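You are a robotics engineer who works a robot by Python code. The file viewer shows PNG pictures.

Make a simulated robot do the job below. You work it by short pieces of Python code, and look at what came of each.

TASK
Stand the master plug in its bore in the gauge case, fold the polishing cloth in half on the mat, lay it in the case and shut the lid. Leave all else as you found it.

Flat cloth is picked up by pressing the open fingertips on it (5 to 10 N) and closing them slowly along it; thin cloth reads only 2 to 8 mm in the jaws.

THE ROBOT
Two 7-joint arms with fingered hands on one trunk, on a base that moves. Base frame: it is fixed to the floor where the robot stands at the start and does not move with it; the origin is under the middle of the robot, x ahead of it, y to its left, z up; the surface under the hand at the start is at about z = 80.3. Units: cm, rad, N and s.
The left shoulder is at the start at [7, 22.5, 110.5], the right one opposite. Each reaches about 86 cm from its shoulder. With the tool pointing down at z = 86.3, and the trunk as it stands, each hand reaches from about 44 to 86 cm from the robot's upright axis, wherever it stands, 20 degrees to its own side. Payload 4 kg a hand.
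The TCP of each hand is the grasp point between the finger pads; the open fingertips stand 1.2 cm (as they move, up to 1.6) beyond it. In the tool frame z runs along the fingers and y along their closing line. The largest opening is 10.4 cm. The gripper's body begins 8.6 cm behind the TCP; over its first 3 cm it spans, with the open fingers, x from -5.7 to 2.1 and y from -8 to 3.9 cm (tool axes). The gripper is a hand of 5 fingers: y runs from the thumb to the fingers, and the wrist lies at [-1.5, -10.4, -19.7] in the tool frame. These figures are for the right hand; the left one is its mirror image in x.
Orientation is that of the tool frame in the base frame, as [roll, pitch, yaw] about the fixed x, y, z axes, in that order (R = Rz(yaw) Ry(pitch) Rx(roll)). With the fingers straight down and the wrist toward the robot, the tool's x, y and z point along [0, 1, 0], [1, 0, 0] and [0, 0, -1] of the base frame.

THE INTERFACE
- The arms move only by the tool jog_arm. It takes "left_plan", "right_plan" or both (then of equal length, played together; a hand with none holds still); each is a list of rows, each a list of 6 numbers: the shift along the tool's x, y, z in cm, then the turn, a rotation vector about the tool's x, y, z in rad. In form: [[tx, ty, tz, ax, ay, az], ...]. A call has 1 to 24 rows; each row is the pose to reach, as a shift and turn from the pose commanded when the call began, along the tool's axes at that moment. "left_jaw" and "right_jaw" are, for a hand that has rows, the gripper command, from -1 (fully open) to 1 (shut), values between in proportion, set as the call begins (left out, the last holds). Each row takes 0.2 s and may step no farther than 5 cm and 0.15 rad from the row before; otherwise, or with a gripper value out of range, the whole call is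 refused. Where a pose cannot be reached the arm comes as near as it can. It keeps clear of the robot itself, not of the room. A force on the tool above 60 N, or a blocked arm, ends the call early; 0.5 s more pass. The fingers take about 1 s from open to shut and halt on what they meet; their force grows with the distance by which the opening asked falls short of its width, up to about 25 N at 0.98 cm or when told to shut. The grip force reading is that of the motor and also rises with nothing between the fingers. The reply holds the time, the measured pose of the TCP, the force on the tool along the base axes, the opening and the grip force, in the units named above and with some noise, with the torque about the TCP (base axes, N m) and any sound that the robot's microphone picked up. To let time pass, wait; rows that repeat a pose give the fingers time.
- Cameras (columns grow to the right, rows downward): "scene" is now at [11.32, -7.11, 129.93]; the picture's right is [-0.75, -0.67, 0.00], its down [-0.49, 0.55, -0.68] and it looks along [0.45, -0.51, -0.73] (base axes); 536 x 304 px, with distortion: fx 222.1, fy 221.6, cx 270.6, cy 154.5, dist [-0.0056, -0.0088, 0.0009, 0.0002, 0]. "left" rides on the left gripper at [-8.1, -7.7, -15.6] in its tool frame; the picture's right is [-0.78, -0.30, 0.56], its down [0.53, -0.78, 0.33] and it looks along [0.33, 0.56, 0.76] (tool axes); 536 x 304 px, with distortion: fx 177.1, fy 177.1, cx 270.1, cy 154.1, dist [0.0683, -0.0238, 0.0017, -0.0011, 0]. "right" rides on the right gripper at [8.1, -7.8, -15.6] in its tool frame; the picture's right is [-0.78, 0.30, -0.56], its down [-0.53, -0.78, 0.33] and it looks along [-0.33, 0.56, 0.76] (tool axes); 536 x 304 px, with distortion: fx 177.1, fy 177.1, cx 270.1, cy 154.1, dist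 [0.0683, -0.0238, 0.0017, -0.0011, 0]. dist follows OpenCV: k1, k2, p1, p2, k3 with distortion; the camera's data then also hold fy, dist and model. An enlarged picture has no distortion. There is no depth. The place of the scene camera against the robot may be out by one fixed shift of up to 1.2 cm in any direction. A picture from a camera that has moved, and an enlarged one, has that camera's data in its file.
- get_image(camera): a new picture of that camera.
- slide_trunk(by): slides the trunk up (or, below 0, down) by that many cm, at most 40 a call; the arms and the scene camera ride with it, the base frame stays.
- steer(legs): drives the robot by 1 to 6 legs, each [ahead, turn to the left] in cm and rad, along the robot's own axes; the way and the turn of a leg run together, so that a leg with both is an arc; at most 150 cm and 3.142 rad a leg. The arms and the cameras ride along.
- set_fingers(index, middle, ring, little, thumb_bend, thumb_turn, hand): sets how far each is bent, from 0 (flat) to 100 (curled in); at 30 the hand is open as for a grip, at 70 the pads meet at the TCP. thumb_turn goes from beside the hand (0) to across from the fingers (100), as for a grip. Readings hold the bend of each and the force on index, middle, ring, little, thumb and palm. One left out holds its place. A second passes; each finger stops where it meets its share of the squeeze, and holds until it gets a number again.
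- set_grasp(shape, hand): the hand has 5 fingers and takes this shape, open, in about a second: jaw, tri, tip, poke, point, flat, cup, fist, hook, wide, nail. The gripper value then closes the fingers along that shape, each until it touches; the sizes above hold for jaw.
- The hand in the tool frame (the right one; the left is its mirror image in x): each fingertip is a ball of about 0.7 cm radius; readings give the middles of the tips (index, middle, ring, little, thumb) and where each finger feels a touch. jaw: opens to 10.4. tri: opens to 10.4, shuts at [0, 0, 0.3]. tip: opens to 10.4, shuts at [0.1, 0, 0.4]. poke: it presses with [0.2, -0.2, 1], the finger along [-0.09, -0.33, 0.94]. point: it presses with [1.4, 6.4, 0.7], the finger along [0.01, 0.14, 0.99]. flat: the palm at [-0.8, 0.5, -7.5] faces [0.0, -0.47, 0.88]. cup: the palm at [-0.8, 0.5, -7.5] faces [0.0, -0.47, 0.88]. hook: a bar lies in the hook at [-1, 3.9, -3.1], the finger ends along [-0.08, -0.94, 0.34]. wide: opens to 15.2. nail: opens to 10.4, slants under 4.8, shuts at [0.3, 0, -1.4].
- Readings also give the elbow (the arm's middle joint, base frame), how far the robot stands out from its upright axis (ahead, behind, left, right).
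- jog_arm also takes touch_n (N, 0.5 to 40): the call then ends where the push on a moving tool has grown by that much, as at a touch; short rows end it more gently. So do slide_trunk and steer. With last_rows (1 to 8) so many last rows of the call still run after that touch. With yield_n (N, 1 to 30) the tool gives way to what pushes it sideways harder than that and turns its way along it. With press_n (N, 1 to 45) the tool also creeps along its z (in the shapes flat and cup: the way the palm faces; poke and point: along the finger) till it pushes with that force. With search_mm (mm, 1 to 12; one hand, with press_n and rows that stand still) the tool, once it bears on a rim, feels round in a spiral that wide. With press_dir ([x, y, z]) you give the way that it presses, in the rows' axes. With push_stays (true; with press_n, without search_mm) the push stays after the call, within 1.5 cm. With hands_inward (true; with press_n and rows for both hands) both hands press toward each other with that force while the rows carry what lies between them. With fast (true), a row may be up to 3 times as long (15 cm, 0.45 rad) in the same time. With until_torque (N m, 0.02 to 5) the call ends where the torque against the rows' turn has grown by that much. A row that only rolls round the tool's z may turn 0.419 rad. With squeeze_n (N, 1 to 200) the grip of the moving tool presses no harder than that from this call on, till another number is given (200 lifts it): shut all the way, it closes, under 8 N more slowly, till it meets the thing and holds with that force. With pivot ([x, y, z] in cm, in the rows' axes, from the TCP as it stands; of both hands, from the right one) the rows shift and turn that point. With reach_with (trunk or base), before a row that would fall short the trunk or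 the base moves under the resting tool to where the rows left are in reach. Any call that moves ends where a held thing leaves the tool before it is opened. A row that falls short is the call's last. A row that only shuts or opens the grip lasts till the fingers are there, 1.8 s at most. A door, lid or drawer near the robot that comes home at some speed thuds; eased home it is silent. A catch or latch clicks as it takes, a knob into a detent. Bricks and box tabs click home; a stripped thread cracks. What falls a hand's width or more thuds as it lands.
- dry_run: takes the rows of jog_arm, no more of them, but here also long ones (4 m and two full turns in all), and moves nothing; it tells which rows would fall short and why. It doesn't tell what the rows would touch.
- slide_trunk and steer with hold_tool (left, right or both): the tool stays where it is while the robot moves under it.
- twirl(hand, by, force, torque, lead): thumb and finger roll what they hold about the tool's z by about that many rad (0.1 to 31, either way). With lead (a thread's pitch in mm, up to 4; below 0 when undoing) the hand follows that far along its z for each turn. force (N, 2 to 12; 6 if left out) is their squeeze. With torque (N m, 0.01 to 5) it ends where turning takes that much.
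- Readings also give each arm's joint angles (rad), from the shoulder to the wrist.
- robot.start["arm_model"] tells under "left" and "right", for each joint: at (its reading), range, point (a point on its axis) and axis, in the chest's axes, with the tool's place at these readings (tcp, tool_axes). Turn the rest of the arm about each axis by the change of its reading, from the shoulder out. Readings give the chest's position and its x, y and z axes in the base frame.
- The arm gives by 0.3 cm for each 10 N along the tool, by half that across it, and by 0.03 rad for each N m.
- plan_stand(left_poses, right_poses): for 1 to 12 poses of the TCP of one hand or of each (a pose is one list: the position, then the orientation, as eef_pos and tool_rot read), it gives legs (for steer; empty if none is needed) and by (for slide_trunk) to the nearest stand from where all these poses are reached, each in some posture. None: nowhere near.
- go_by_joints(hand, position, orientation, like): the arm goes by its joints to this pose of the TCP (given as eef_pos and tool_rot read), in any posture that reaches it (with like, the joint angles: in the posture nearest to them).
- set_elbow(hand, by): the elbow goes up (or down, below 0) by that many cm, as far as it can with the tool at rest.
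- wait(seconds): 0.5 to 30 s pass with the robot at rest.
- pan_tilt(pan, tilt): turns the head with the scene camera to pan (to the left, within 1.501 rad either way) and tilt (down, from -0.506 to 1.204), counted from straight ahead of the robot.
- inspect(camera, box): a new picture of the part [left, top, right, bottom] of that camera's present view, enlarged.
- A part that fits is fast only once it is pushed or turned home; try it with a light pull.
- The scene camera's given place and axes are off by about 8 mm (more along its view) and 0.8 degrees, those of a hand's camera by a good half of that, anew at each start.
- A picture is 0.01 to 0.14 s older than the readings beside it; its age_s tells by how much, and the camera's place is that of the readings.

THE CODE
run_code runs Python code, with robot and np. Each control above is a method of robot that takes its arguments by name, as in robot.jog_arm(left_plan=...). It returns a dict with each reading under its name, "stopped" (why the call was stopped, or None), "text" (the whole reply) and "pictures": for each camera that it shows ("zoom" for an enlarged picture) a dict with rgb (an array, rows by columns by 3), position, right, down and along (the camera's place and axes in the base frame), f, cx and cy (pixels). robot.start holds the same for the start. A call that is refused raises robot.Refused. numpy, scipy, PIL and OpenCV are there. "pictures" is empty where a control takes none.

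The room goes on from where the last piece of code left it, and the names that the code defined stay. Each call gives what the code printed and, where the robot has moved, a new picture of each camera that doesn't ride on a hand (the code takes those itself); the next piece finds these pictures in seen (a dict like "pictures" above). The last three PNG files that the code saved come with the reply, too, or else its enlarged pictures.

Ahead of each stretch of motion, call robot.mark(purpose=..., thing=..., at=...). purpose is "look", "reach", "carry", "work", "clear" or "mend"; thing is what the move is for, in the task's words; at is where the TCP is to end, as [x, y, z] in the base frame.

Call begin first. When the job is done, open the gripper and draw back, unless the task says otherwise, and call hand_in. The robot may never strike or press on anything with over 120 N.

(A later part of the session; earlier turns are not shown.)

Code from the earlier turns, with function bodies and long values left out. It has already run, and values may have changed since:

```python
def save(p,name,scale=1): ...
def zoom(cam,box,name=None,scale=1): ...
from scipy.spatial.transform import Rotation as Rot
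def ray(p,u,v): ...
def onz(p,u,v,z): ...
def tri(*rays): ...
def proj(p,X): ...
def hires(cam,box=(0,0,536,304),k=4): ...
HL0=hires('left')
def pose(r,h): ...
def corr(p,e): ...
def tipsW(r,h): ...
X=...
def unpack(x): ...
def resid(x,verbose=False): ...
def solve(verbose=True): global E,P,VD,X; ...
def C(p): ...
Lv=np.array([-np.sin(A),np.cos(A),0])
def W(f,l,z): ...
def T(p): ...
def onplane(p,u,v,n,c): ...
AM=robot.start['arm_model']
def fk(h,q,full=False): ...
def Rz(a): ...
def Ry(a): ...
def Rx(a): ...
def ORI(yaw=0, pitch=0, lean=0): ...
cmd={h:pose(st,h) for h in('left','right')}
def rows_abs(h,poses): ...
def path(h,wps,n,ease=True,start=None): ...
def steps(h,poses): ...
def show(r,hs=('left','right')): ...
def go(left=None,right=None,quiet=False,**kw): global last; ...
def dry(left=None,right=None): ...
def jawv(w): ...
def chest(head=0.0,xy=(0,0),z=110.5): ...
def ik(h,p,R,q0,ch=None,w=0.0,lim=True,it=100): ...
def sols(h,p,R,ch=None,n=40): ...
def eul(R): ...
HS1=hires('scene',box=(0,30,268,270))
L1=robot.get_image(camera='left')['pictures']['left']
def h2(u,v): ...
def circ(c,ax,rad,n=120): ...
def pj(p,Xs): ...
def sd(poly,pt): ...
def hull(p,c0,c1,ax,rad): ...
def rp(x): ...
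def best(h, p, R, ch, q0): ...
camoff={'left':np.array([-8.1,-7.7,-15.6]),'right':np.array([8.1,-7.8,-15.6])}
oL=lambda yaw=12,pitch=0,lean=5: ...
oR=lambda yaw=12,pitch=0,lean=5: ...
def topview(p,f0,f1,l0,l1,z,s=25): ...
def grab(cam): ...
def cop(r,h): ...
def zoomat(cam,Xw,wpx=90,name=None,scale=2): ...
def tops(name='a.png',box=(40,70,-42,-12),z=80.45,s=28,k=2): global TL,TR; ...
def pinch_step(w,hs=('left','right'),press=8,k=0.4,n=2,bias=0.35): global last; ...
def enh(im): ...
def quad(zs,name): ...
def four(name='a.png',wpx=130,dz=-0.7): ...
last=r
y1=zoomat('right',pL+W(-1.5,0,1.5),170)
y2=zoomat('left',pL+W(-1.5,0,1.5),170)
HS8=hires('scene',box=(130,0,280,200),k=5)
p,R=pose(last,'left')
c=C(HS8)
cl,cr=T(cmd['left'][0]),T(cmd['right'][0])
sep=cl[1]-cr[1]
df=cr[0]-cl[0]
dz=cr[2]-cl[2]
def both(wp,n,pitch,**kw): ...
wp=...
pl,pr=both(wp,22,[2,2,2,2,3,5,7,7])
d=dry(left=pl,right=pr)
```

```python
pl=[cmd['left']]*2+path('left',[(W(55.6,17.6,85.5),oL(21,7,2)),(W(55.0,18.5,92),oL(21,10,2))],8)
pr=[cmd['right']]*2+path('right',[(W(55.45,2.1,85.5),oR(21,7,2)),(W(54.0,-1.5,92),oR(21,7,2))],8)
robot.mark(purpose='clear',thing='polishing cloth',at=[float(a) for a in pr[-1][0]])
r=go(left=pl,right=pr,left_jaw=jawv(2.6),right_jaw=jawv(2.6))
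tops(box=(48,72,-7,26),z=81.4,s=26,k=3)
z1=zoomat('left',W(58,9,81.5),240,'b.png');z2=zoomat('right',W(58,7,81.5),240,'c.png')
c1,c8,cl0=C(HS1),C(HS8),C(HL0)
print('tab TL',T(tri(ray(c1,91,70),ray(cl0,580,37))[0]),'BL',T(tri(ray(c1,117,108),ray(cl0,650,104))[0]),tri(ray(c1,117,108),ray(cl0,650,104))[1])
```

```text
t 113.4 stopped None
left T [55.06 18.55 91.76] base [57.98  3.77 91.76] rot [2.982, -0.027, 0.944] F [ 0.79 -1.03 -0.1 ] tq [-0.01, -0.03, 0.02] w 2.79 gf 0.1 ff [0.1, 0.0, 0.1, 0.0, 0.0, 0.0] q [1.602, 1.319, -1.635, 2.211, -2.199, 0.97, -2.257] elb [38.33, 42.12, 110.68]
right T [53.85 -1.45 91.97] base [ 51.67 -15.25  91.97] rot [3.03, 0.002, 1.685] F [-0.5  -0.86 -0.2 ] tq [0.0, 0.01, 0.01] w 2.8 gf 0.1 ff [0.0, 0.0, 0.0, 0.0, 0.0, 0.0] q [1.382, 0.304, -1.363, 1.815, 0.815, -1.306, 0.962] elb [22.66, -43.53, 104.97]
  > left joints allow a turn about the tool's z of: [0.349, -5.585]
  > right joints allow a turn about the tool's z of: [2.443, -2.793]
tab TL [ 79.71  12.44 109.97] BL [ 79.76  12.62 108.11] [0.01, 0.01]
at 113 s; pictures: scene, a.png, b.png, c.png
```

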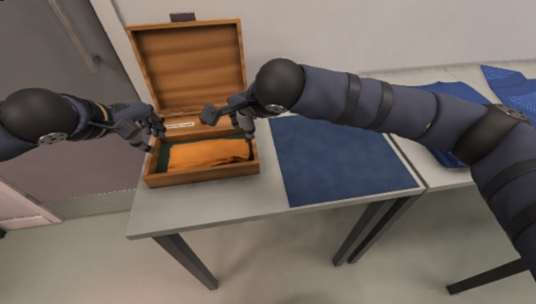

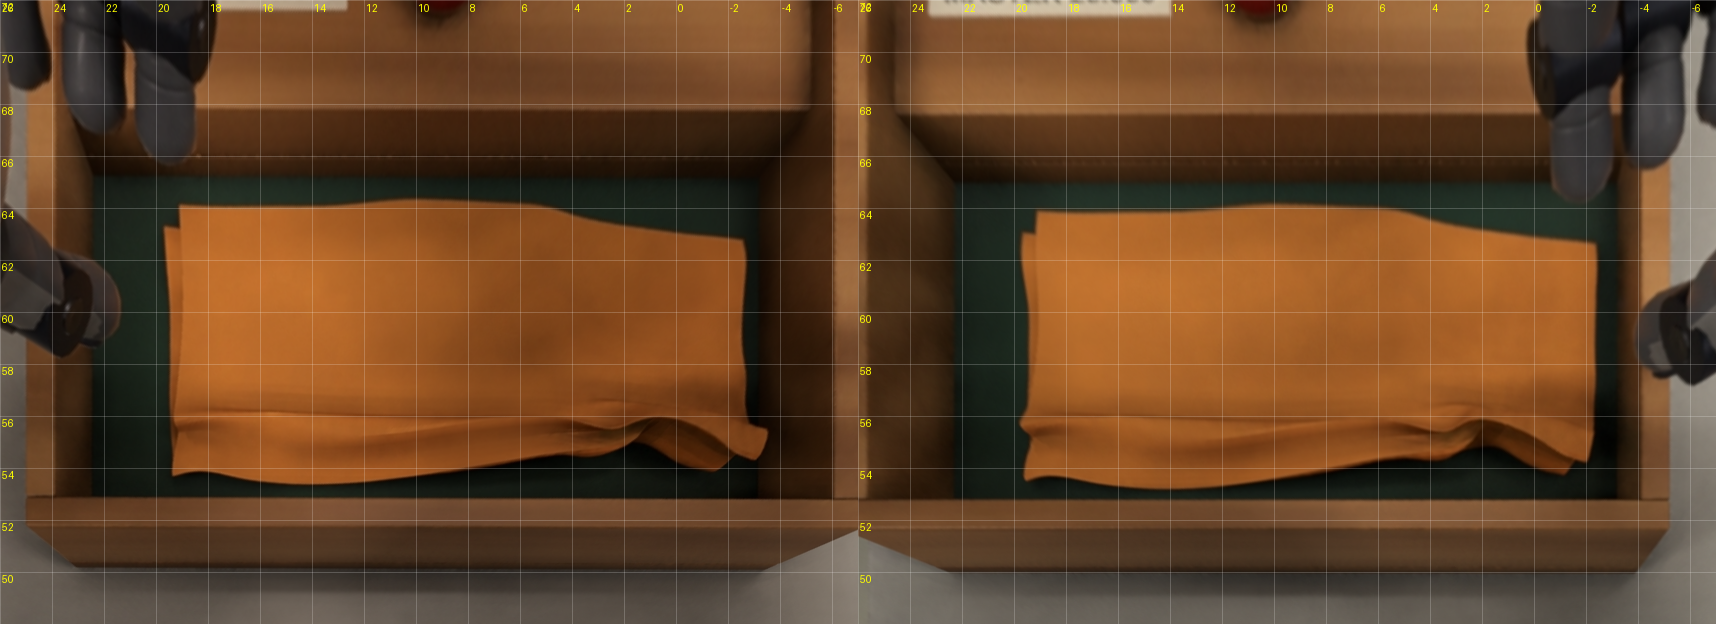

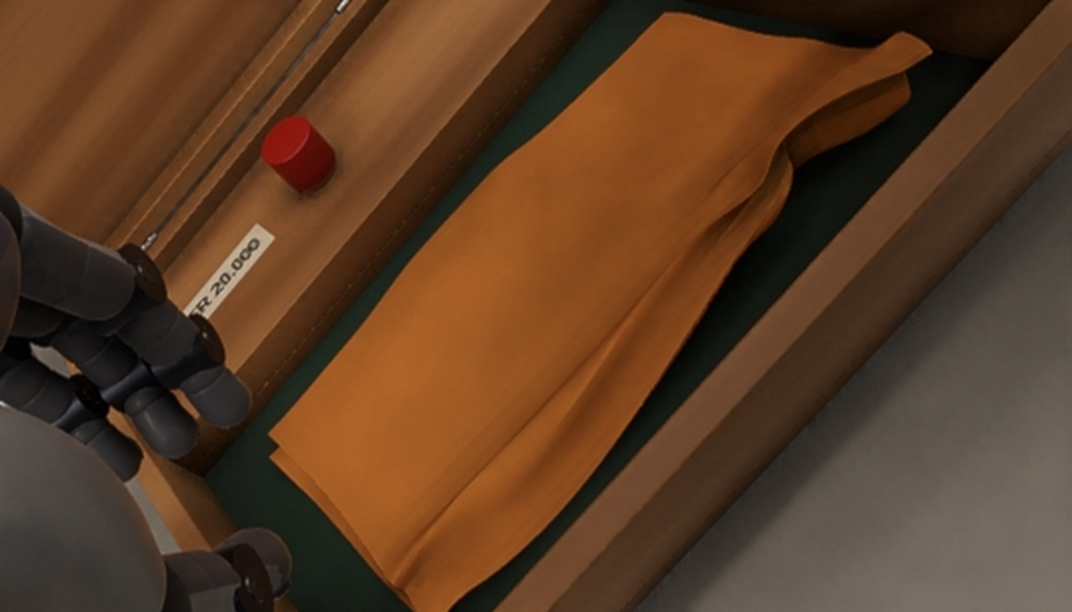

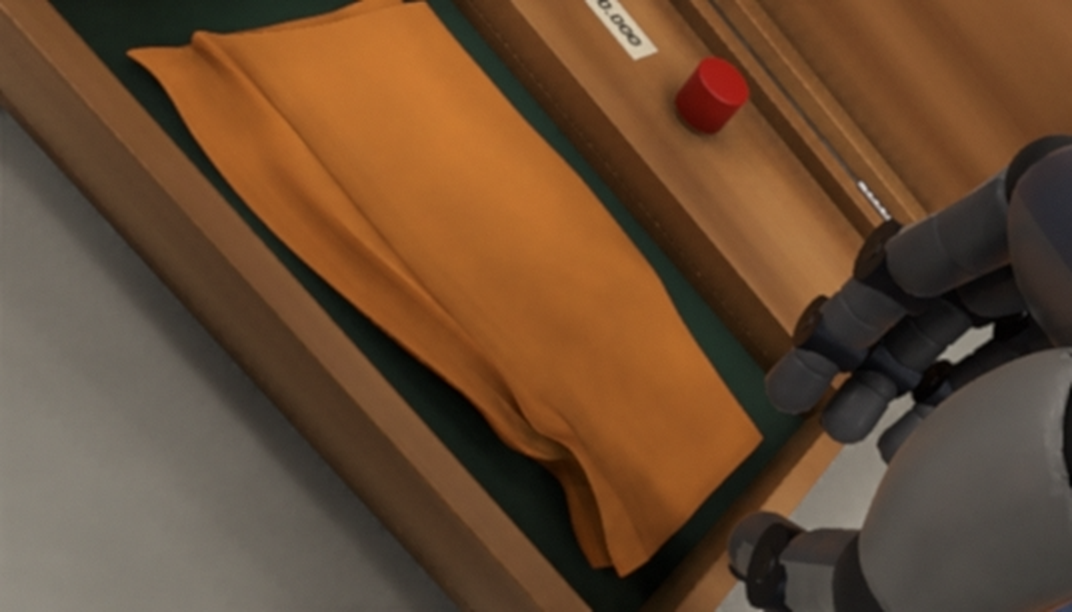

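```python
HF,HZ,LC=74.35,84.7,9.6
def lidpt(th,u,n,l=LC):
    t=np.radians(th);return W(HF-u*np.cos(t)+n*np.sin(t),l,HZ+u*np.sin(t)+n*np.cos(t))
def lidcoord(p,th):
    q=T(p);t=np.radians(th);d=np.array([q[0]-HF,q[2]-HZ]);return np.array([d@[-np.cos(t),np.sin(t)],d@[np.sin(t),np.cos(t)],q[1]])
FB=np.array([0.25,2.1,0.38]);TB=np.array([0,-2.15,0.3])
def phi(th): return float(np.interp(th,[0,40,80,100],[60,40,11,8]))
def lidpose(th):
    R=ORI(0,phi(th),0)
    a=lidpt(th,25.1,2.25,LC+.25)-R@FB;b=lidpt(th,25.15,0.25)-R@TB
    w=np.clip((86-th)/16,0,1);w=w*w*(3-2*w)
    return (1-w)*a+w*b,R
p0,R0=lidpose(100);n100=lidpt(100,0,1)-lidpt(100,0,0);u100=lidpt(100,1,0)-lidpt(100,0,0)
pin=p0+0.7*n100;pov=pin+3.2*u100
print(T(p0),T(pov))
ch=chest(-0.427,(-0.04,0.1));q=np.array(last['left_joint angles'])
pl=path('left',[(W(59,15,104),oL(12,10,1)),(W(69,11,113),oL(4,9,0)),(pov,R0)],15)
pr=path('right',[(W(49,-24,94),oR(15,7,2))],13);pr+=[pr[-1]]*2
for p,R in pl[::2]+[pl[-1]]+[lidpose(t) for t in range(100,-1,-10)]:
    q,e,el=ik('left',p,R,q,ch);print(T(p),q,round(e,3),T(el))
print(steps('left',pl));d=dry(left=pl,right=pr)
d=dry(left=[pl[4],pl[9],pl[-1]]+[lidpose(t) for t in range(100,-1,-10)])
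```

```text
[ 78.79   9.6  109.11] [ 80.04   9.6  112.14]
[55.13 18.22 93.16] [ 1.63  1.3  -1.62  2.21 -2.18  1.01 -2.24] 0.0 [ 26.32  50.19 111.  ]
[55.94 17.26 96.86] [ 1.7   1.24 -1.57  2.19 -2.11  1.12 -2.21] 0.0 [ 27.91  49.23 112.08]
[ 57.83  15.81 101.72] [ 1.78  1.13 -1.52  2.1  -2.03  1.25 -2.19] 0.0 [ 30.6   47.21 113.93]
[ 60.96  13.88 107.08] [ 1.87  0.98 -1.48  1.92 -1.97  1.36 -2.18] 0.0 [ 33.81  43.86 116.49]
[ 66.12  11.83 112.14] [ 1.93  0.79 -1.47  1.62 -1.94  1.41 -2.24] 0.0 [ 37.01  38.92 119.29]
[ 71.6   10.46 112.98] [ 1.92  0.63 -1.48  1.34 -1.95  1.38 -2.32] 0.0 [ 39.27  34.44 120.08]
[ 76.71   9.84 112.67] [ 1.89  0.49 -1.49  1.04 -1.95  1.31 -2.43] 0.0 [ 40.93  29.98 120.13]
[ 80.04   9.6  112.14] [ 1.87  0.37 -1.49  0.79 -1.94  1.25 -2.53] 0.0 [ 41.82  26.23 119.98]
[ 80.04   9.6  112.14] [ 1.87  0.37 -1.49  0.79 -1.94  1.25 -2.53] 0.0 [ 41.82  26.23 119.98]
[ 78.79   9.6  109.11] [ 1.83  0.46 -1.51  0.97 -1.98  1.24 -2.42] 0.0 [ 41.7   28.82 118.53]
[ 74.47   9.6  109.83] [ 1.86  0.58 -1.52  1.26 -2.01  1.31 -2.27] 0.0 [ 40.37  32.73 118.88]
[ 70.77   9.6  109.92] [ 1.88  0.66 -1.53  1.47 -2.04  1.36 -2.15] 0.0 [ 39.2   35.33 118.94]
[ 67.93   9.6  109.38] [ 1.88  0.76 -1.55  1.72 -2.19  1.36 -1.98] 0.0 [ 37.86  38.07 118.31]
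[ 63.8   9.6 107.8] [ 1.87  0.85 -1.59  1.99 -2.37  1.4  -1.78] 0.0 [ 36.51  40.47 117.28]
[ 60.02   9.6  105.54] [ 1.82  0.9  -1.64  2.22 -2.59  1.49 -1.61] 0.0 [ 35.81  41.79 115.86]
[ 56.7    9.6  102.67] [ 1.81  0.9  -1.8   2.39 -2.84  1.6  -1.42] 0.0 [ 35.86  41.89 115.19]
[54.    9.6  99.22] [ 2.29  0.49 -2.55  2.47 -2.84  1.64 -0.72] 0.011 [ 36.06  31.72 128.68]
[51.95  9.6  95.38] [ 2.11  0.33 -2.55  2.49 -2.84  1.93 -0.57] 0.074 [ 39.67  25.88 125.45]
[50.61  9.6  91.25] [ 2.    0.25 -2.55  2.41 -2.84  1.99 -0.53] 0.161 [ 41.36  23.15 122.34]
[50.02  9.6  86.96] [ 1.9   0.2  -2.55  2.3  -2.84  1.99 -0.52] 0.279 [ 42.42  21.29 119.34]
(np.float64(3.9144870782452115), np.float64(0.03712969818725229))
every row is in reach
left fingertips at the last pose, as now bent (base frame): [[81.7, -12.4, 111.7], [82.2, -10.8, 111.7], [82.6, -9.2, 112.1], [83.0, -7.8, 113.3], [77.9, -10.8, 111.2]]
right fingertips at the last pose, as now bent (base frame): [[43.2, -35.1, 93.8], [43.3, -36.8, 93.9], [43.3, -38.5, 94.2], [43.3, -39.9, 95.4], [39.1, -35.7, 93.4]]
left hand would fall short: row 12, 13, 14 (row 12: joint 3, 4, 5 at its end (1 is at the shoulder); short by 4.1 cm and 0.087 rad; another posture of the arm reaches the last pose; with reach_with the robot looks for a place from which the rows are in reach)
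left fingertips at the last pose, as now bent (base frame): [[52.0, -4.5, 88.2], [52.5, -2.9, 88.3], [52.6, -1.1, 88.5], [52.0, 0.4, 89.3], [50.1, -3.4, 84.7]]
at 113 s; pictures: scene
```

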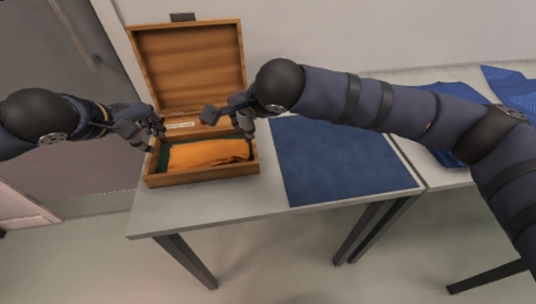

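```python
rgL=np.array(AM['left']['range'])
def follow(q,poses):
    out=[]
    for p,R in poses:
        q,e,el=ik('left',p,R,q,ch);out.append((q,e,el,min((q-rgL[:,0]).min(),(rgL[:,1]-q).min())))
    return out
arc=[(pov,R0)]+[lidpose(t) for t in range(100,-1,-4)]
qn=np.array(last['left_joint angles']);print('now',qn)
S_=sols('left',pov,R0,ch,n=120)
for q,el,m in S_:
    if q[5]<0: continue
    o=follow(q,arc)
    print(q,'elbow',T(el),'maxerr %.3f minmargin %.2f'%(max(x[1] for x in o),min(x[3] for x in o)),'end',o[-1][0],T(o[-1][2]))
```

```text
now [ 1.6   1.32 -1.64  2.21 -2.2   0.97 -2.26]
code10:17: RuntimeWarning: divide by zero encountered in scalar divide
  dq*=min(1,0.4/np.abs(dq).max());q=q+dq
[ 1.61  0.25 -0.71  0.79 -2.6   1.47 -2.73] elbow [ 43.47  22.51 113.39] maxerr 0.279 minmargin 0.02 end [ 1.9   0.2  -2.55  2.3  -2.84  1.99 -0.52] [ 42.42  21.29 119.34]
[ 1.73 -0.35  1.08  0.79  2.04  1.29  2.92] elbow [ 39.58   6.39 116.29] maxerr 0.065 minmargin 0.02 end [-0.46 -0.38 -0.1   2.28  2.84  0.12  2.98] [-3.05 10.78 82.2 ]
[ 1.75  0.34 -1.14  0.79 -2.22  1.36 -2.6 ] elbow [ 42.74  25.26 116.85] maxerr 0.279 minmargin 0.02 end [ 1.9   0.2  -2.55  2.3  -2.84  1.99 -0.52] [ 42.42  21.29 119.34]
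[ 1.86  0.37 -1.45  0.79 -1.98  1.26 -2.54] elbow [ 41.95  26.17 119.59] maxerr 0.279 minmargin 0.02 end [ 1.9   0.2  -2.55  2.3  -2.84  1.99 -0.52] [ 42.42  21.29 119.34]
[ 2.03  0.35 -1.92  0.79 -1.59  1.09 -2.5 ] elbow [ 40.4   25.94 123.9 ] maxerr 0.279 minmargin 0.02 end [ 1.9   0.2  -2.55  2.3  -2.84  1.99 -0.52] [ 42.42  21.29 119.34]
[ 2.06 -0.36  2.02  0.79  1.24  0.95  2.9 ] elbow [ 36.69   6.69 124.7 ] maxerr 0.582 minmargin 0.02 end [ 2.08 -0.38  2.55  2.49  2.84  1.85  0.62] [ 36.16   5.42 124.32]
[ 2.18 -0.28  2.37  0.79  0.87  0.83  2.98] elbow [ 36.07   8.83 127.55] maxerr 0.582 minmargin 0.02 end [ 2.08 -0.38  2.55  2.49  2.84  1.85  0.62] [ 36.16   5.42 124.32]
[ 2.19  0.25 -2.44  0.79 -1.08  0.9  -2.56] elbow [ 38.45  23.31 128.11] maxerr 0.279 minmargin 0.02 end [ 1.9   0.2  -2.55  2.3  -2.84  1.99 -0.52] [ 42.42  21.3  119.33]
at 113 s; pictures: none, as the robot has not moved
```

```python
def mk(phie,leane,yawe,D=2.15):
    def lp(th):
        ph=float(np.interp(th,[0,40,80,100],[phie,phie*0.66,11,8]));le=float(np.interp(th,[0,35,72,100],[leane,leane*.8,0,0]));ya=float(np.interp(th,[0,72,100],[yawe,0,0]))
        R=Rz(np.radians(-ya))@ORI(0,ph,-le)
        a=lidpt(th,25.1,2.25,LC+.25)-R@FB;b=lidpt(th,25.15,0.25)-R@np.array([0,-D,.3])
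        w=np.clip((86-th)/16,0,1);w=w*w*(3-2*w)
        return (1-w)*a+w*b,R
    return lp
q0=np.array([1.87,0.37,-1.49,0.79,-1.94,1.25,-2.53])
import warnings;warnings.simplefilter('ignore')
for phie in(45,52,60):
    for leane in(0,15,25,35,45):
        lp=mk(phie,leane,0)
        o=follow(q0,[lp(t) for t in range(100,-1,-5)])
        print(phie,leane,'maxerr %.3f minmargin %.2f'%(max(x[1] for x in o),min(x[3] for x in o)),'end',o[-1][0],T(o[-1][2]))
```

```text
45 0 maxerr 0.119 minmargin 0.02 end [ 1.86  0.25 -2.55  2.38 -2.84  1.99 -0.52] [ 42.67  22.84 118.21]
45 15 maxerr 0.281 minmargin 0.02 end [ 1.94  0.22 -2.55  2.43 -2.84  1.9  -0.37] [ 41.96  22.11 120.82]
45 25 maxerr 0.414 minmargin 0.02 end [-0.3   0.12  0.01  2.37 -2.84  0.58 -2.98] [ 3.53 26.38 78.62]
45 35 maxerr 0.000 minmargin 0.02 end [-0.31  0.46 -0.06  2.3  -2.84  0.37 -2.59] [ 6.1  36.65 81.65]
45 45 maxerr 0.000 minmargin 0.02 end [-0.29  0.68 -0.12  2.2  -2.84  0.13 -2.31] [ 8.62 42.37 85.24]
52 0 maxerr 0.181 minmargin 0.02 end [ 1.88  0.23 -2.55  2.34 -2.84  1.99 -0.52] [ 42.56  22.11 118.74]
52 15 maxerr 0.320 minmargin 0.02 end [ 1.92  0.17 -2.55  2.41 -2.84  1.99 -0.35] [ 42.15  20.28 120.22]
52 25 maxerr 0.422 minmargin 0.02 end [-0.36  0.18 -0.01  2.32 -2.84  0.36 -2.98] [ 2.29 28.63 79.38]
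52 35 maxerr 0.000 minmargin 0.02 end [-0.34  0.43 -0.06  2.26 -2.84  0.2  -2.69] [ 4.73 36.08 81.59]
52 45 maxerr 0.000 minmargin 0.02 end [-0.31  0.64 -0.13  2.17 -2.84 -0.01 -2.43] [ 7.62 41.51 84.63]
60 0 maxerr 0.279 minmargin 0.02 end [ 1.9   0.2  -2.55  2.3  -2.84  1.99 -0.52] [ 42.42  21.29 119.34]
60 15 maxerr 0.387 minmargin 0.02 end [ 1.95  0.14 -2.55  2.38 -2.84  1.99 -0.37] [ 41.87  19.48 120.99]
60 25 maxerr 0.129 minmargin 0.02 end [-0.39  0.25 -0.04  2.26 -2.84  0.11 -2.98] [ 1.72 30.93 80.19]
60 35 maxerr 0.000 minmargin 0.02 end [-0.37  0.43 -0.08  2.2  -2.83 -0.01 -2.78] [ 3.98 36.05 81.74]
60 45 maxerr 0.000 minmargin 0.02 end [-0.32  0.62 -0.14  2.11 -2.84 -0.19 -2.54] [ 7.14 40.94 84.25]
at 113 s; pictures: none, as the robot has not moved
```

```python
def trial(ch_,phie,leane,yawe=0):
    global ch
    ch=ch_;lp=mk(phie,leane,yawe)
    q=qn.copy()
    if True:
        pre=[(cmd['left'][0]+np.array([0,0,ch_[0][2]-110.5]),cmd['left'][1]),(pov,R0)]
        ps=[(pre[0][0]*(1-t)+pre[1][0]*t,pre[0][1]@Rot.from_rotvec(t*Rot.from_matrix(pre[0][1].T@R0).as_rotvec()).as_matrix()) for t in np.linspace(0,1,6)]
    o=follow(q,ps+[lp(t) for t in range(100,-1,-5)])
    print(ch_[0][2],phie,leane,yawe,'maxerr %.3f minmargin %.2f'%(max(x[1] for x in o),min(x[3] for x in o)),'top',o[5][0],'end',o[-1][0],T(o[-1][2]))
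for dz_ in(10,20,28):
    for phie,leane in((45,0),(52,0),(45,20),(55,20),(55,35)):
        trial(chest(-0.427,(-0.04,0.1),110.5+dz_),phie,leane)
ch=chest(-0.427,(-0.04,0.1))
for phie,leane in((52,40),(45,40),(60,40)):
    lp=mk(phie,leane,0);d=dry(left=[pl[4],pl[9],pl[-1]]+[lp(t) for t in range(100,-1,-5)])
```

```text
120.5 45 0 0 maxerr 0.217 minmargin 0.02 top [ 1.73  0.47 -1.56  1.   -2.02  1.13 -2.36] end [ 1.59  0.16 -2.55  2.13 -2.84  1.99 -0.48] [ 43.57  19.61 119.52]
120.5 52 0 0 maxerr 0.277 minmargin 0.02 top [ 1.73  0.47 -1.56  1.   -2.02  1.13 -2.36] end [ 1.6   0.14 -2.55  2.08 -2.84  1.99 -0.49] [ 43.56  19.13 119.95]
120.5 45 20 0 maxerr 0.436 minmargin 0.02 top [ 1.73  0.47 -1.56  1.   -2.02  1.13 -2.36] end [-0.38  0.2  -0.04  2.1  -2.84  0.24 -2.98] [ 1.49 29.21 89.75]
120.5 55 20 0 maxerr 0.504 minmargin 0.02 top [ 1.73  0.47 -1.56  1.   -2.02  1.13 -2.36] end [ 1.68  0.08 -2.55  2.17 -2.84  1.99 -0.31] [ 43.31  17.   122.4 ]
120.5 55 35 0 maxerr 0.124 minmargin 0.02 top [ 1.73  0.47 -1.56  1.   -2.02  1.13 -2.36] end [-0.35  0.47 -0.22  1.94 -2.63 -0.22 -2.97] [ 4.7  36.85 92.01]
130.5 45 0 0 maxerr 0.305 minmargin 0.02 top [ 1.58  0.5  -1.61  1.06 -2.14  0.99 -2.23] end [ 1.35  0.09 -2.55  1.82 -2.84  1.94 -0.48] [ 42.25  17.62 121.75]
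130.5 52 0 0 maxerr 0.353 minmargin 0.02 top [ 1.58  0.5  -1.61  1.06 -2.14  0.99 -2.23] end [ 1.32  0.06 -2.55  1.76 -2.84  1.99 -0.46] [ 41.85  16.62 120.82]
130.5 45 20 0 maxerr 0.537 minmargin 0.02 top [ 1.58  0.5  -1.61  1.06 -2.14  0.99 -2.23] end [ 1.45  0.07 -2.55  1.92 -2.84  1.86 -0.32] [ 42.87  16.99 124.82]
130.5 55 20 0 maxerr 0.605 minmargin 0.02 top [ 1.58  0.5  -1.61  1.06 -2.14  0.99 -2.23] end [ 1.39  0.01 -2.55  1.88 -2.84  1.99 -0.3 ] [ 42.13  14.95 122.88]
130.5 55 35 0 maxerr 0.439 minmargin 0.02 top [ 1.58  0.5  -1.61  1.06 -2.14  0.99 -2.23] end [-0.25  0.46 -0.39  1.56 -2.68 -0.53 -2.91] [  7.54  35.91 101.08]
138.5 45 0 0 maxerr 0.369 minmargin 0.02 top [ 1.46  0.48 -1.64  1.02 -2.23  0.88 -2.15] end [ 1.17  0.04 -2.55  1.52 -2.84  1.82 -0.49] [ 39.88  16.34 123.99]
138.5 52 0 0 maxerr 0.419 minmargin 0.02 top [ 1.46  0.48 -1.64  1.02 -2.23  0.88 -2.15] end [ 1.12  0.   -2.55  1.46 -2.84  1.92 -0.45] [ 38.97  15.25 122.65]
138.5 45 20 0 maxerr 0.608 minmargin 0.02 top [ 1.46  0.48 -1.64  1.02 -2.23  0.88 -2.15] end [ 1.26  0.04 -2.55  1.64 -2.84  1.74 -0.35] [ 41.12  16.13 126.91]
138.5 55 20 0 maxerr 0.680 minmargin 0.02 top [ 1.46  0.48 -1.64  1.02 -2.23  0.88 -2.15] end [ 1.2  -0.02 -2.55  1.59 -2.84  1.91 -0.31] [ 40.08  14.5  125.16]
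138.5 55 35 0 maxerr 0.865 minmargin 0.02 top [ 1.46  0.48 -1.64  1.02 -2.23  0.88 -2.15] end [ 1.28 -0.03 -2.55  1.68 -2.84  1.88 -0.21] [ 40.86  13.87 127.45]
every row is in reach
left fingertips at the last pose, as now bent (base frame): [[52.1, -4.5, 88.1], [53.4, -3.4, 87.5], [54.4, -2.1, 87.1], [54.9, -0.3, 87.2], [50.1, -3.4, 84.7]]
every row is in reach
left fingertips at the last pose, as now bent (base frame): [[52.5, -4.6, 87.8], [53.7, -3.5, 87.1], [54.6, -2.2, 86.6], [55.2, -0.4, 86.7], [50.1, -3.4, 84.7]]
every row is in reach
left fingertips at the last pose, as now bent (base frame): [[51.7, -4.3, 88.4], [53.0, -3.3, 88.0], [54.0, -2.0, 87.6], [54.6, -0.2, 87.8], [50.1, -3.4, 84.7]]
at 113 s; pictures: scene
```

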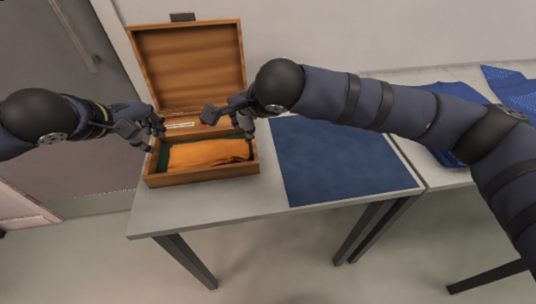

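```python
def mk2(phie,psie,D=2.15,th0=88):
    def lp(th):
        ph=float(np.interp(th,[0,40,80,100],[phie,phie*0.66,11,8]));ps=float(np.interp(th,[0,35,th0,100],[psie,psie*.85,0,0]))
        n=lidpt(th,0,1)-lidpt(th,0,0)
        R=Rot.from_rotvec(-np.radians(ps)*n).as_matrix()@ORI(0,ph,0)
        a=lidpt(th,25.1,2.25,LC+.25)-R@FB;b=lidpt(th,25.15,0.25)-R@np.array([0,-D,.3])
        w=np.clip((86-th)/16,0,1);w=w*w*(3-2*w)
        return (1-w)*a+w*b,R
    return lp
ch=chest(-0.427,(-0.04,0.1))
for phie in(50,60):
    for psie in(25,35,45,55):
        lp=mk2(phie,psie,th0=78)
        o=follow(q0,[lp(t) for t in range(100,-1,-4)])
        dq=max(np.abs(a[0]-b[0]).max() for a,b in zip(o,o[1:]))
        d=robot.dry_run(left_plan=rows_abs('left',[pl[4],pl[9],pl[-1]]+[lp(t) for t in range(100,-1,-5)]))
        print(phie,psie,'maxerr %.3f minmargin %.2f dq %.2f'%(max(x[1] for x in o),min(x[3] for x in o),dq),'end',o[-1][0],T(o[-1][2]),d['text'].split('\n')[0][:110])
```

```text
50 25 maxerr 0.063 minmargin 0.02 dq 0.89 end [-0.28  0.44 -0.06  2.35 -2.84  0.48 -2.98] [ 6.67 36.   81.23] left hand would fall short: row 23, 24 (row 23: joint 5, 7 at its end (1 is at the shoulder); short by 1.1 cm 
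50 35 maxerr 0.000 minmargin 0.02 dq 0.61 end [-0.25  0.66 -0.15  2.31 -2.84  0.34 -2.84] [ 9.49 41.65 84.6 ] every row is in reach
50 45 maxerr 0.000 minmargin 0.02 dq 0.51 end [-0.15  0.96 -0.28  2.23 -2.84  0.13 -2.61] [14.05 47.61 91.02] every row is in reach
50 55 maxerr 0.000 minmargin 0.02 dq 0.39 end [ 0.06  1.17 -0.53  2.13 -2.84 -0.1  -2.47] [18.13 50.2  96.69] every row is in reach
60 25 maxerr 0.138 minmargin 0.02 dq 1.11 end [-0.35  0.46 -0.06  2.28 -2.84  0.16 -2.98] [ 4.75 36.88 82.02] left hand would fall short: row 16, 17, 18, 19, 20, 21, 22, 23, 24 (row 16: joint 5 at its end (1 is at the sh
60 35 maxerr 0.000 minmargin 0.02 dq 0.75 end [-0.32  0.6  -0.13  2.24 -2.84  0.06 -2.93] [ 6.88 40.36 83.86] every row is in reach
60 45 maxerr 0.000 minmargin 0.02 dq 0.69 end [-0.24  0.85 -0.23  2.16 -2.84 -0.11 -2.72] [11.3  45.85 88.56] every row is in reach
60 55 maxerr 0.000 minmargin 0.02 dq 0.68 end [-0.08  1.05 -0.41  2.06 -2.84 -0.3  -2.57] [15.64 48.83 93.18] every row is in reach
at 113 s; pictures: scene
```

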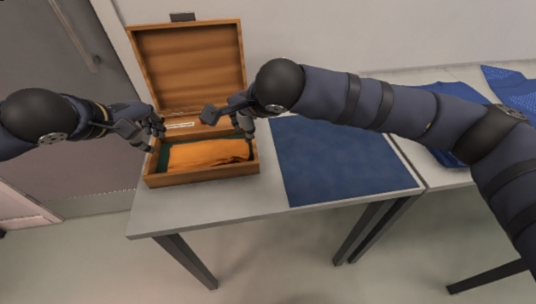

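```python
rgR=np.array(AM['right']['range']);qRn=np.array(last['right_joint angles'])
FBr=np.array([-0.25,2.1,0.38])
def mk3(phi0,phie,psi0,psie,D=2.15):
    def lp(th):
        ph=float(np.interp(th,[0,40,80,100],[phie,phie*0.64,phi0+3,phi0]));ps=float(np.interp(th,[0,78,100],[psie,psi0,psi0]))
        n=lidpt(th,0,1)-lidpt(th,0,0)
        R=Rot.from_rotvec(np.radians(ps)*n).as_matrix()@ORI(0,ph,0)
        a=lidpt(th,25.1,2.25,LC-.25)-R@FBr;b=lidpt(th,25.15,0.25)-R@np.array([0,-D,.3])
        w=np.clip((86-th)/16,0,1);w=w*w*(3-2*w)
        return (1-w)*a+w*b,R
    return lp
def followR(q,poses,ch):
    out=[]
    for p,R in poses:
        q,e,el=ik('right',p,R,q,ch);out.append((q,e,el,min((q-rgR[:,0]).min(),(rgR[:,1]-q).min())))
    return out
for hd in(0.0,0.15,0.3):
  for dz_ in(0,):
    for phi0,phie,psi0,psie in((8,60,0,0),(8,60,0,15),(10,62,5,20)):
        c_=chest(hd,(0,0),110.5+dz_);lp=mk3(phi0,phie,psi0,psie);p_,R_=lp(100);pv=p_+0.7*n100+3.2*u100
        Bt=Rz(hd+0.427);a0=(Bt@cmd['right'][0],Bt@cmd['right'][1])
        ps=[(a0[0]*(1-t)+pv*t,a0[1]@Rot.from_rotvec(t*Rot.from_matrix(a0[1].T@R_).as_rotvec()).as_matrix()) for t in np.linspace(0,1,8)]
        o=followR(qRn,ps+[lp(t) for t in range(100,-1,-4)],c_)
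        dq=max(np.abs(a[0]-b[0]).max() for a,b in zip(o[8:],o[9:]))
        print(hd,phi0,phie,psi0,psie,'maxerr %.3f minmargin %.2f dq %.2f'%(max(x[1] for x in o),min(x[3] for x in o),dq),'top',o[7][0],'end',o[-1][0],Rz(-hd)@o[-1][2])
```

```text
0.0 8 60 0 0 maxerr 1.050 minmargin 0.02 dq 1.66 top [ 1.87 -0.15 -1.22  0.13  0.91 -1.21  0.55] end [ 0.64 -0.38 -1.5   0.05 -1.34 -1.66  2.55] [24.59 -8.44 86.31]
0.0 8 60 0 15 maxerr 1.090 minmargin 0.02 dq 2.04 top [ 1.87 -0.15 -1.22  0.13  0.91 -1.21  0.55] end [ 0.62 -0.38 -1.41  0.05 -1.6  -1.58  2.68] [24.24 -8.39 86.08]
0.0 10 62 5 20 maxerr 0.000 minmargin 0.19 dq 0.15 top [ 1.8   0.03 -1.21  0.5   0.86 -1.28  0.76] end [ 1.21  0.43 -2.07  2.09 -0.73 -1.81  1.9 ] [ 35.37 -34.73  98.8 ]
0.15 8 60 0 0 maxerr 0.165 minmargin 0.02 dq 0.20 top [ 1.78  0.29 -1.24  0.75  0.84 -1.44  0.78] end [ 1.95 -0.26 -2.55  2.08  0.88 -1.99  2.92] [ 37.03 -13.05 120.57]
0.15 8 60 0 15 maxerr 0.000 minmargin 0.02 dq 0.14 top [ 1.78  0.29 -1.24  0.75  0.84 -1.44  0.78] end [ 1.13  0.55 -2.    2.17 -0.72 -1.98  1.82] [ 33.   -38.12  97.42]
0.15 10 62 5 20 maxerr 0.000 minmargin 0.10 dq 0.11 top [ 1.75  0.36 -1.2   0.87  0.82 -1.42  0.88] end [ 1.16  0.59 -2.06  2.18 -0.79 -1.9   1.87] [ 32.67 -39.4   98.38]
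0.3 8 60 0 0 maxerr 0.239 minmargin 0.02 dq 0.22 top [ 1.76  0.57 -1.22  1.02  0.82 -1.55  0.85] end [ 2.   -0.16 -2.55  2.18  1.03 -1.99  2.98] [ 37.17 -16.15 122.41]
0.3 8 60 0 15 maxerr 0.165 minmargin 0.02 dq 1.27 top [ 1.76  0.57 -1.22  1.02  0.82 -1.55  0.85] end [ 0.86  0.75 -1.75  2.26 -0.91 -1.93  1.68] [ 26.02 -43.62  93.66]
0.3 10 62 5 20 maxerr 0.000 minmargin 0.02 dq 0.12 top [ 1.72  0.63 -1.18  1.11  0.81 -1.52  0.94] end [ 1.09  0.75 -2.04  2.27 -0.86 -1.98  1.85] [ 28.99 -43.76  98.04]
at 113 s; pictures: none, as the robot has not moved
```

```python
sc=C(grab('scene'));save(sc,'a.png',2)
print('cabinet',onz(sc,57,221,0),onz(sc,3,235,0),'door foot',onz(sc,120,212,0))
L1['cam']='left';c=C(L1);print(onz(c,412/2,590/2,0),onz(c,465/2,515/2,0),onz(c,330/2,545/2,0))
for hd in(0.05,0.1):
    for phi0,phie,psi0,psie in((10,58,5,28),(10,60,8,32)):
        c_=chest(hd,(0,0),110.5);lp=mk3(phi0,phie,psi0,psie);p_,R_=lp(100);pv=p_+0.7*n100+3.2*u100
        Bt=Rz(hd+0.427);a0=(Bt@cmd['right'][0],Bt@cmd['right'][1])
        ps=[(a0[0]*(1-t)+pv*t,a0[1]@Rot.from_rotvec(t*Rot.from_matrix(a0[1].T@R_).as_rotvec()).as_matrix()) for t in np.linspace(0,1,8)]
        o=followR(qRn,ps+[lp(t) for t in range(100,-1,-4)],c_)
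        print(hd,phi0,phie,psi0,psie,'maxerr %.3f minmargin %.2f'%(max(x[1] for x in o),min(x[3] for x in o)),'top',o[7][0],'end',o[-1][0])
```

```text
cabinet [121.81  90.73  -0.  ] [125.19 120.95   0.  ] door foot [112.1  54.5   0. ]
[125.27 120.69  -0.  ] [119.64  86.95   0.  ] [180.15 146.87   0.  ]
0.05 10 58 5 28 maxerr 0.000 minmargin 0.18 top [ 1.77  0.16 -1.21  0.66  0.84 -1.33  0.81] end [ 1.14  0.63 -1.96  2.18 -0.77 -1.57  1.85]
0.05 10 60 8 32 maxerr 0.000 minmargin 0.17 top [ 1.76  0.18 -1.19  0.7   0.85 -1.33  0.86] end [ 1.07  0.7  -1.9   2.17 -0.88 -1.44  1.86]
0.1 10 58 5 28 maxerr 0.000 minmargin 0.14 top [ 1.76  0.26 -1.21  0.77  0.83 -1.38  0.85] end [ 1.12  0.69 -1.95  2.21 -0.79 -1.59  1.85]
0.1 10 60 8 32 maxerr 0.000 minmargin 0.13 top [ 1.75  0.29 -1.19  0.81  0.84 -1.37  0.89] end [ 1.05  0.75 -1.89  2.2  -0.89 -1.46  1.86]
at 113 s; pictures: a.png
```

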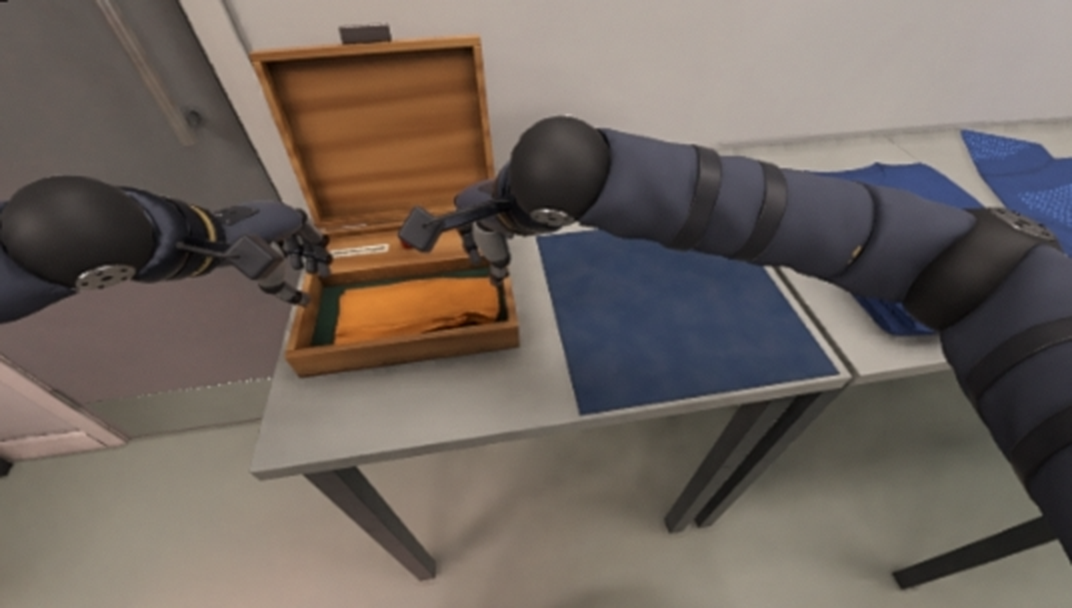

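```python
lp=mk3(10,58,5,28);p0,R0=lp(100);pin=p0+0.7*n100;pov=pin+3.2*u100
robot.mark(purpose='reach',thing='lid',at=[float(a) for a in pin])
r=robot.steer(legs=[[0,0.48]]);last=r;show(r);print(r['robot x, y, heading'])
for h in cmd: cmd[h]=pose(r,h)
c0=T(cmd['right'][0])
Rm=cmd['right'][1]@Rot.from_rotvec(0.5*Rot.from_matrix(cmd['right'][1].T@R0).as_rotvec()).as_matrix()
pr=path('right',[(W(58,15,104.5),Rm),(W(69,11,113),R0),(pov,R0)],17)
print(steps('right',pr));d=dry(right=pr)
d=dry(right=[pr[5],pr[10],pr[-1]]+[lp(t) for t in range(100,-1,-5)])
print([round(np.linalg.norm(p+R@camoff['right']-cmd['left'][0]-cmd['left'][1]@camoff['left']),1) for p,R in pr[:8]])
HS9=hires('scene',box=(200,0,380,200),k=5);save(HS9,'a.png')
```

```text
t 115.7 stopped None
left T [40.5  41.62 91.82] base [49.84 29.81 91.82] rot [2.983, -0.029, 1.415] F [-0.24  0.14 -0.1 ] tq [-0.06, 0.02, 0.0] w 2.79 gf 0.0 ff [0.0, 0.0, 0.0, 0.0, 0.1, 0.1] q [1.602, 1.319, -1.634, 2.211, -2.194, 0.972, -2.258] elb [14.54, 54.94, 110.73]
right T [48.67 23.09 92.04] base [52.97  9.8  92.04] rot [3.029, 0.004, 2.157] F [-0.49  0.28  0.  ] tq [0.01, 0.01, 0.04] w 2.8 gf 0.1 ff [0.1, 0.0, 0.0, 0.0, 0.0, 0.1] q [1.382, 0.302, -1.361, 1.813, 0.817, -1.307, 0.96] elb [39.88, -28.5, 105.31]
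[0.19, 0.01, 0.046]
(np.float64(3.180058991786805), np.float64(0.11944648527254025))
every row is in reach
right fingertips at the last pose, as now bent (base frame): [[82.1, -11.2, 112.0], [81.7, -12.9, 112.0], [81.2, -14.5, 112.1], [80.7, -16.0, 113.2], [78.0, -10.7, 111.4]]
every row is in reach
right fingertips at the last pose, as now bent (base frame): [[52.2, -2.2, 88.4], [52.6, -3.9, 88.5], [52.7, -5.6, 88.7], [52.1, -7.2, 89.5], [50.1, -3.3, 84.9]]
[np.float64(12.4), np.float64(13.3), np.float64(14.5), np.float64(16.1), np.float64(17.9), np.float64(20.1), np.float64(22.5), np.float64(25.0)]
at 116 s; pictures: scene, a.png
```

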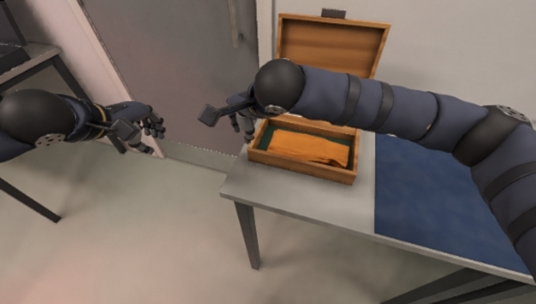

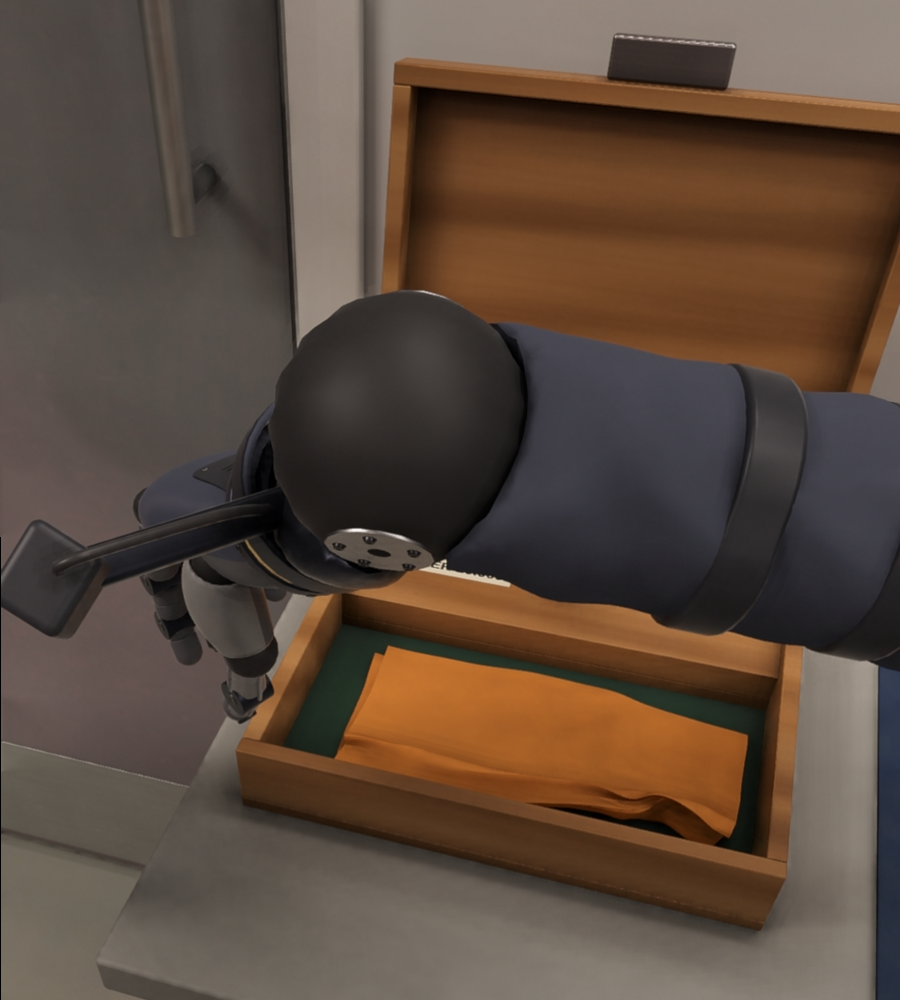

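```python
c=C(HS9)
print('iFR',T(onz(c,769,857,P['zr'])),'oFL',T(onz(c,237,750,P['zr'])),'oFR',T(onz(c,785,880,P['zr'])))
r=go(right=pr,right_jaw=jawv(2.9))
print(np.array([lidcoord(x,100) for x in tipsW(r,'right')]))
y1=zoomat('right',lidpt(100,24.5,1.2),170,'a.png');y2=zoomat('scene',lidpt(100,25.5,1.2),80,'b.png')
for nm,pt in dict(TL=(25.9,1.0,12.6),TR=(25.9,1.0,6.6),BL=(23.9,1.0,12.6),BR=(23.9,1.0,6.6)).items(): print(nm,proj(C(y1),lidpt(100,*pt))*2,proj(C(y2),lidpt(100,*pt))*2)
```

```text
iFR [51.05 -3.52 84.55] oFL [50.02 23.54 84.55] oFR [49.87 -4.33 84.55]
t 119.7 stopped None
right T [ 80.18   9.6  111.86] base [ 79.95 -11.33 111.86] rot [2.968, -0.085, 1.294] F [-0.12  0.07 -0.3 ] tq [-0.01, 0.04, -0.02] w 3.14 gf 0.1 ff [0.1, 0.1, 0.0, 0.0, 0.0, 0.0] q [1.766, 0.133, -1.178, 0.627, 0.813, -1.332, 0.799] elb [39.96, -23.05, 117.75]
  > right joints allow a turn about the tool's z of: [0.349, -0.873]
[[28.1   3.21 10.14]
 [28.13  3.2   8.41]
 [28.25  3.05  6.77]
 [29.39  2.8   5.25]
 [26.77 -1.02  9.64]]
TL [420.67 205.88] [377.34 112.97]
TR [710.66 350.46] [701.55 141.69]
BL [369.23 267.38] [357.2 236.3]
BR [648.48 399.61] [673.59 267.02]
at 120 s; pictures: scene, a.png, b.png
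```

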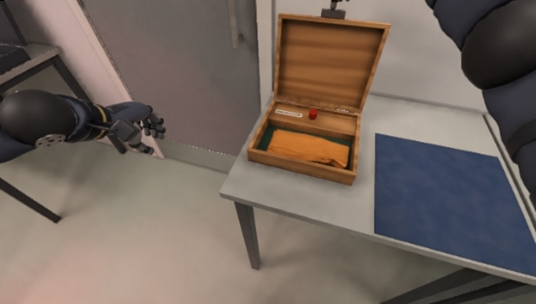

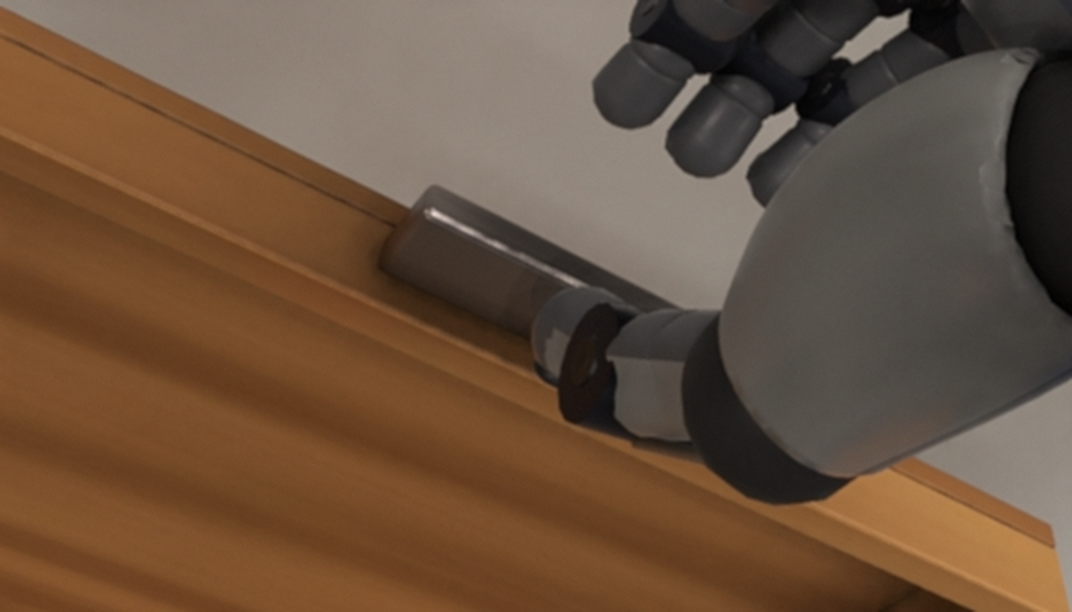

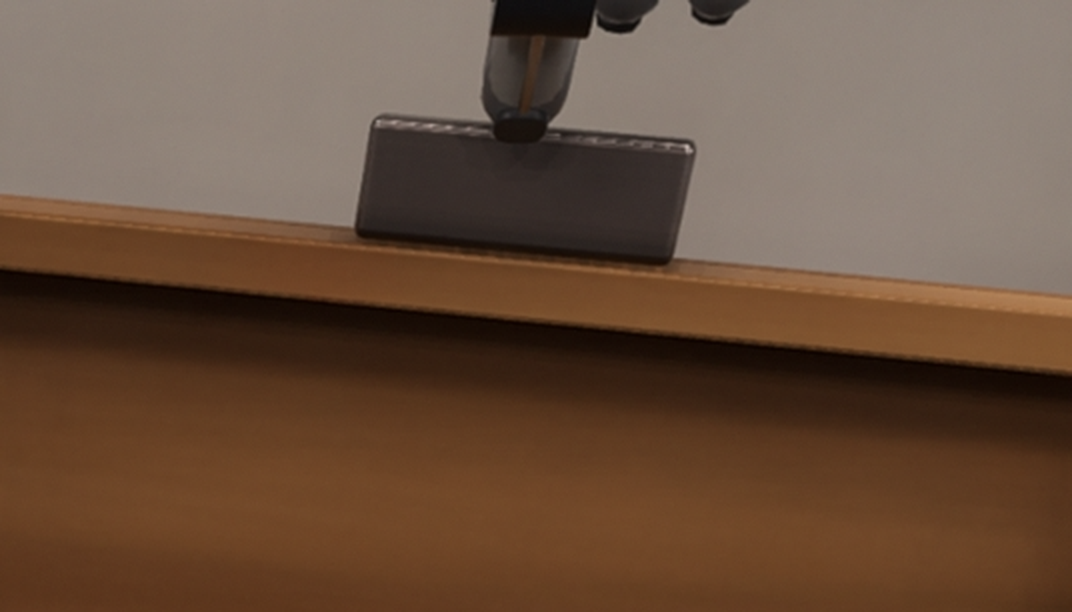

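```python
a,b=C(y1),C(y2)
for nm,u1,u2 in(('TL',(427,210),(377,120)),('BL',(381,266),(357,234))):
    Xk,e=tri(ray(a,*h2(*u1)),ray(b,*h2(*u2)));print(nm,lidcoord(Xk,100),T(Xk),e)
def onu(p,uv,u): return lidcoord(onplane(p,*h2(*uv),u100,u100@lidpt(100,u,0)),100)
def onl(p,uv,l): return lidcoord(onplane(p,*h2(*uv),Lv,l),100)
print('tab back top',onu(a,(432,183),25.8),'front top',onu(a,(424,208),25.8))
print('lid back edge',onu(a,(0,10),23.85),onu(a,(1052,526),23.85),'rim edge',onu(a,(0,128),23.85),'right corner',onl(a,(1052,526),-4.35))
y3=zoomat('right',lidpt(100,0,0),250,'a.png');y4=zoomat('scene',lidpt(100,0,0),130,'b.png')
for l in(19.8,16.3,3.0,-0.5): print(l,proj(C(y3),W(HF,l,HZ))*2,proj(C(y4),W(HF,l,HZ))*2)
```

```text
TL [25.82  1.02 12.53] [ 79.84  12.53 109.95] [0.07, 0.07]
BL [23.98  1.04 12.54] [ 79.54  12.54 108.13] [0.1, 0.1]
tab back top [25.8   1.68 12.51] front top [25.8   1.09 12.52]
lid back edge [23.85  2.6  20.03] [23.85  2.73 -4.73] rim edge [23.85  0.42 18.89] right corner [24.13  2.48 -4.35]
19.8 [273.23 377.24] [285.61 266.88]
16.3 [366.04 406.08] [371.42 282.16]
3.0 [669.95 500.51] [713.23 342.99]
-0.5 [739.19 522.02] [807.58 359.79]
at 120 s; pictures: a.png, b.png
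```

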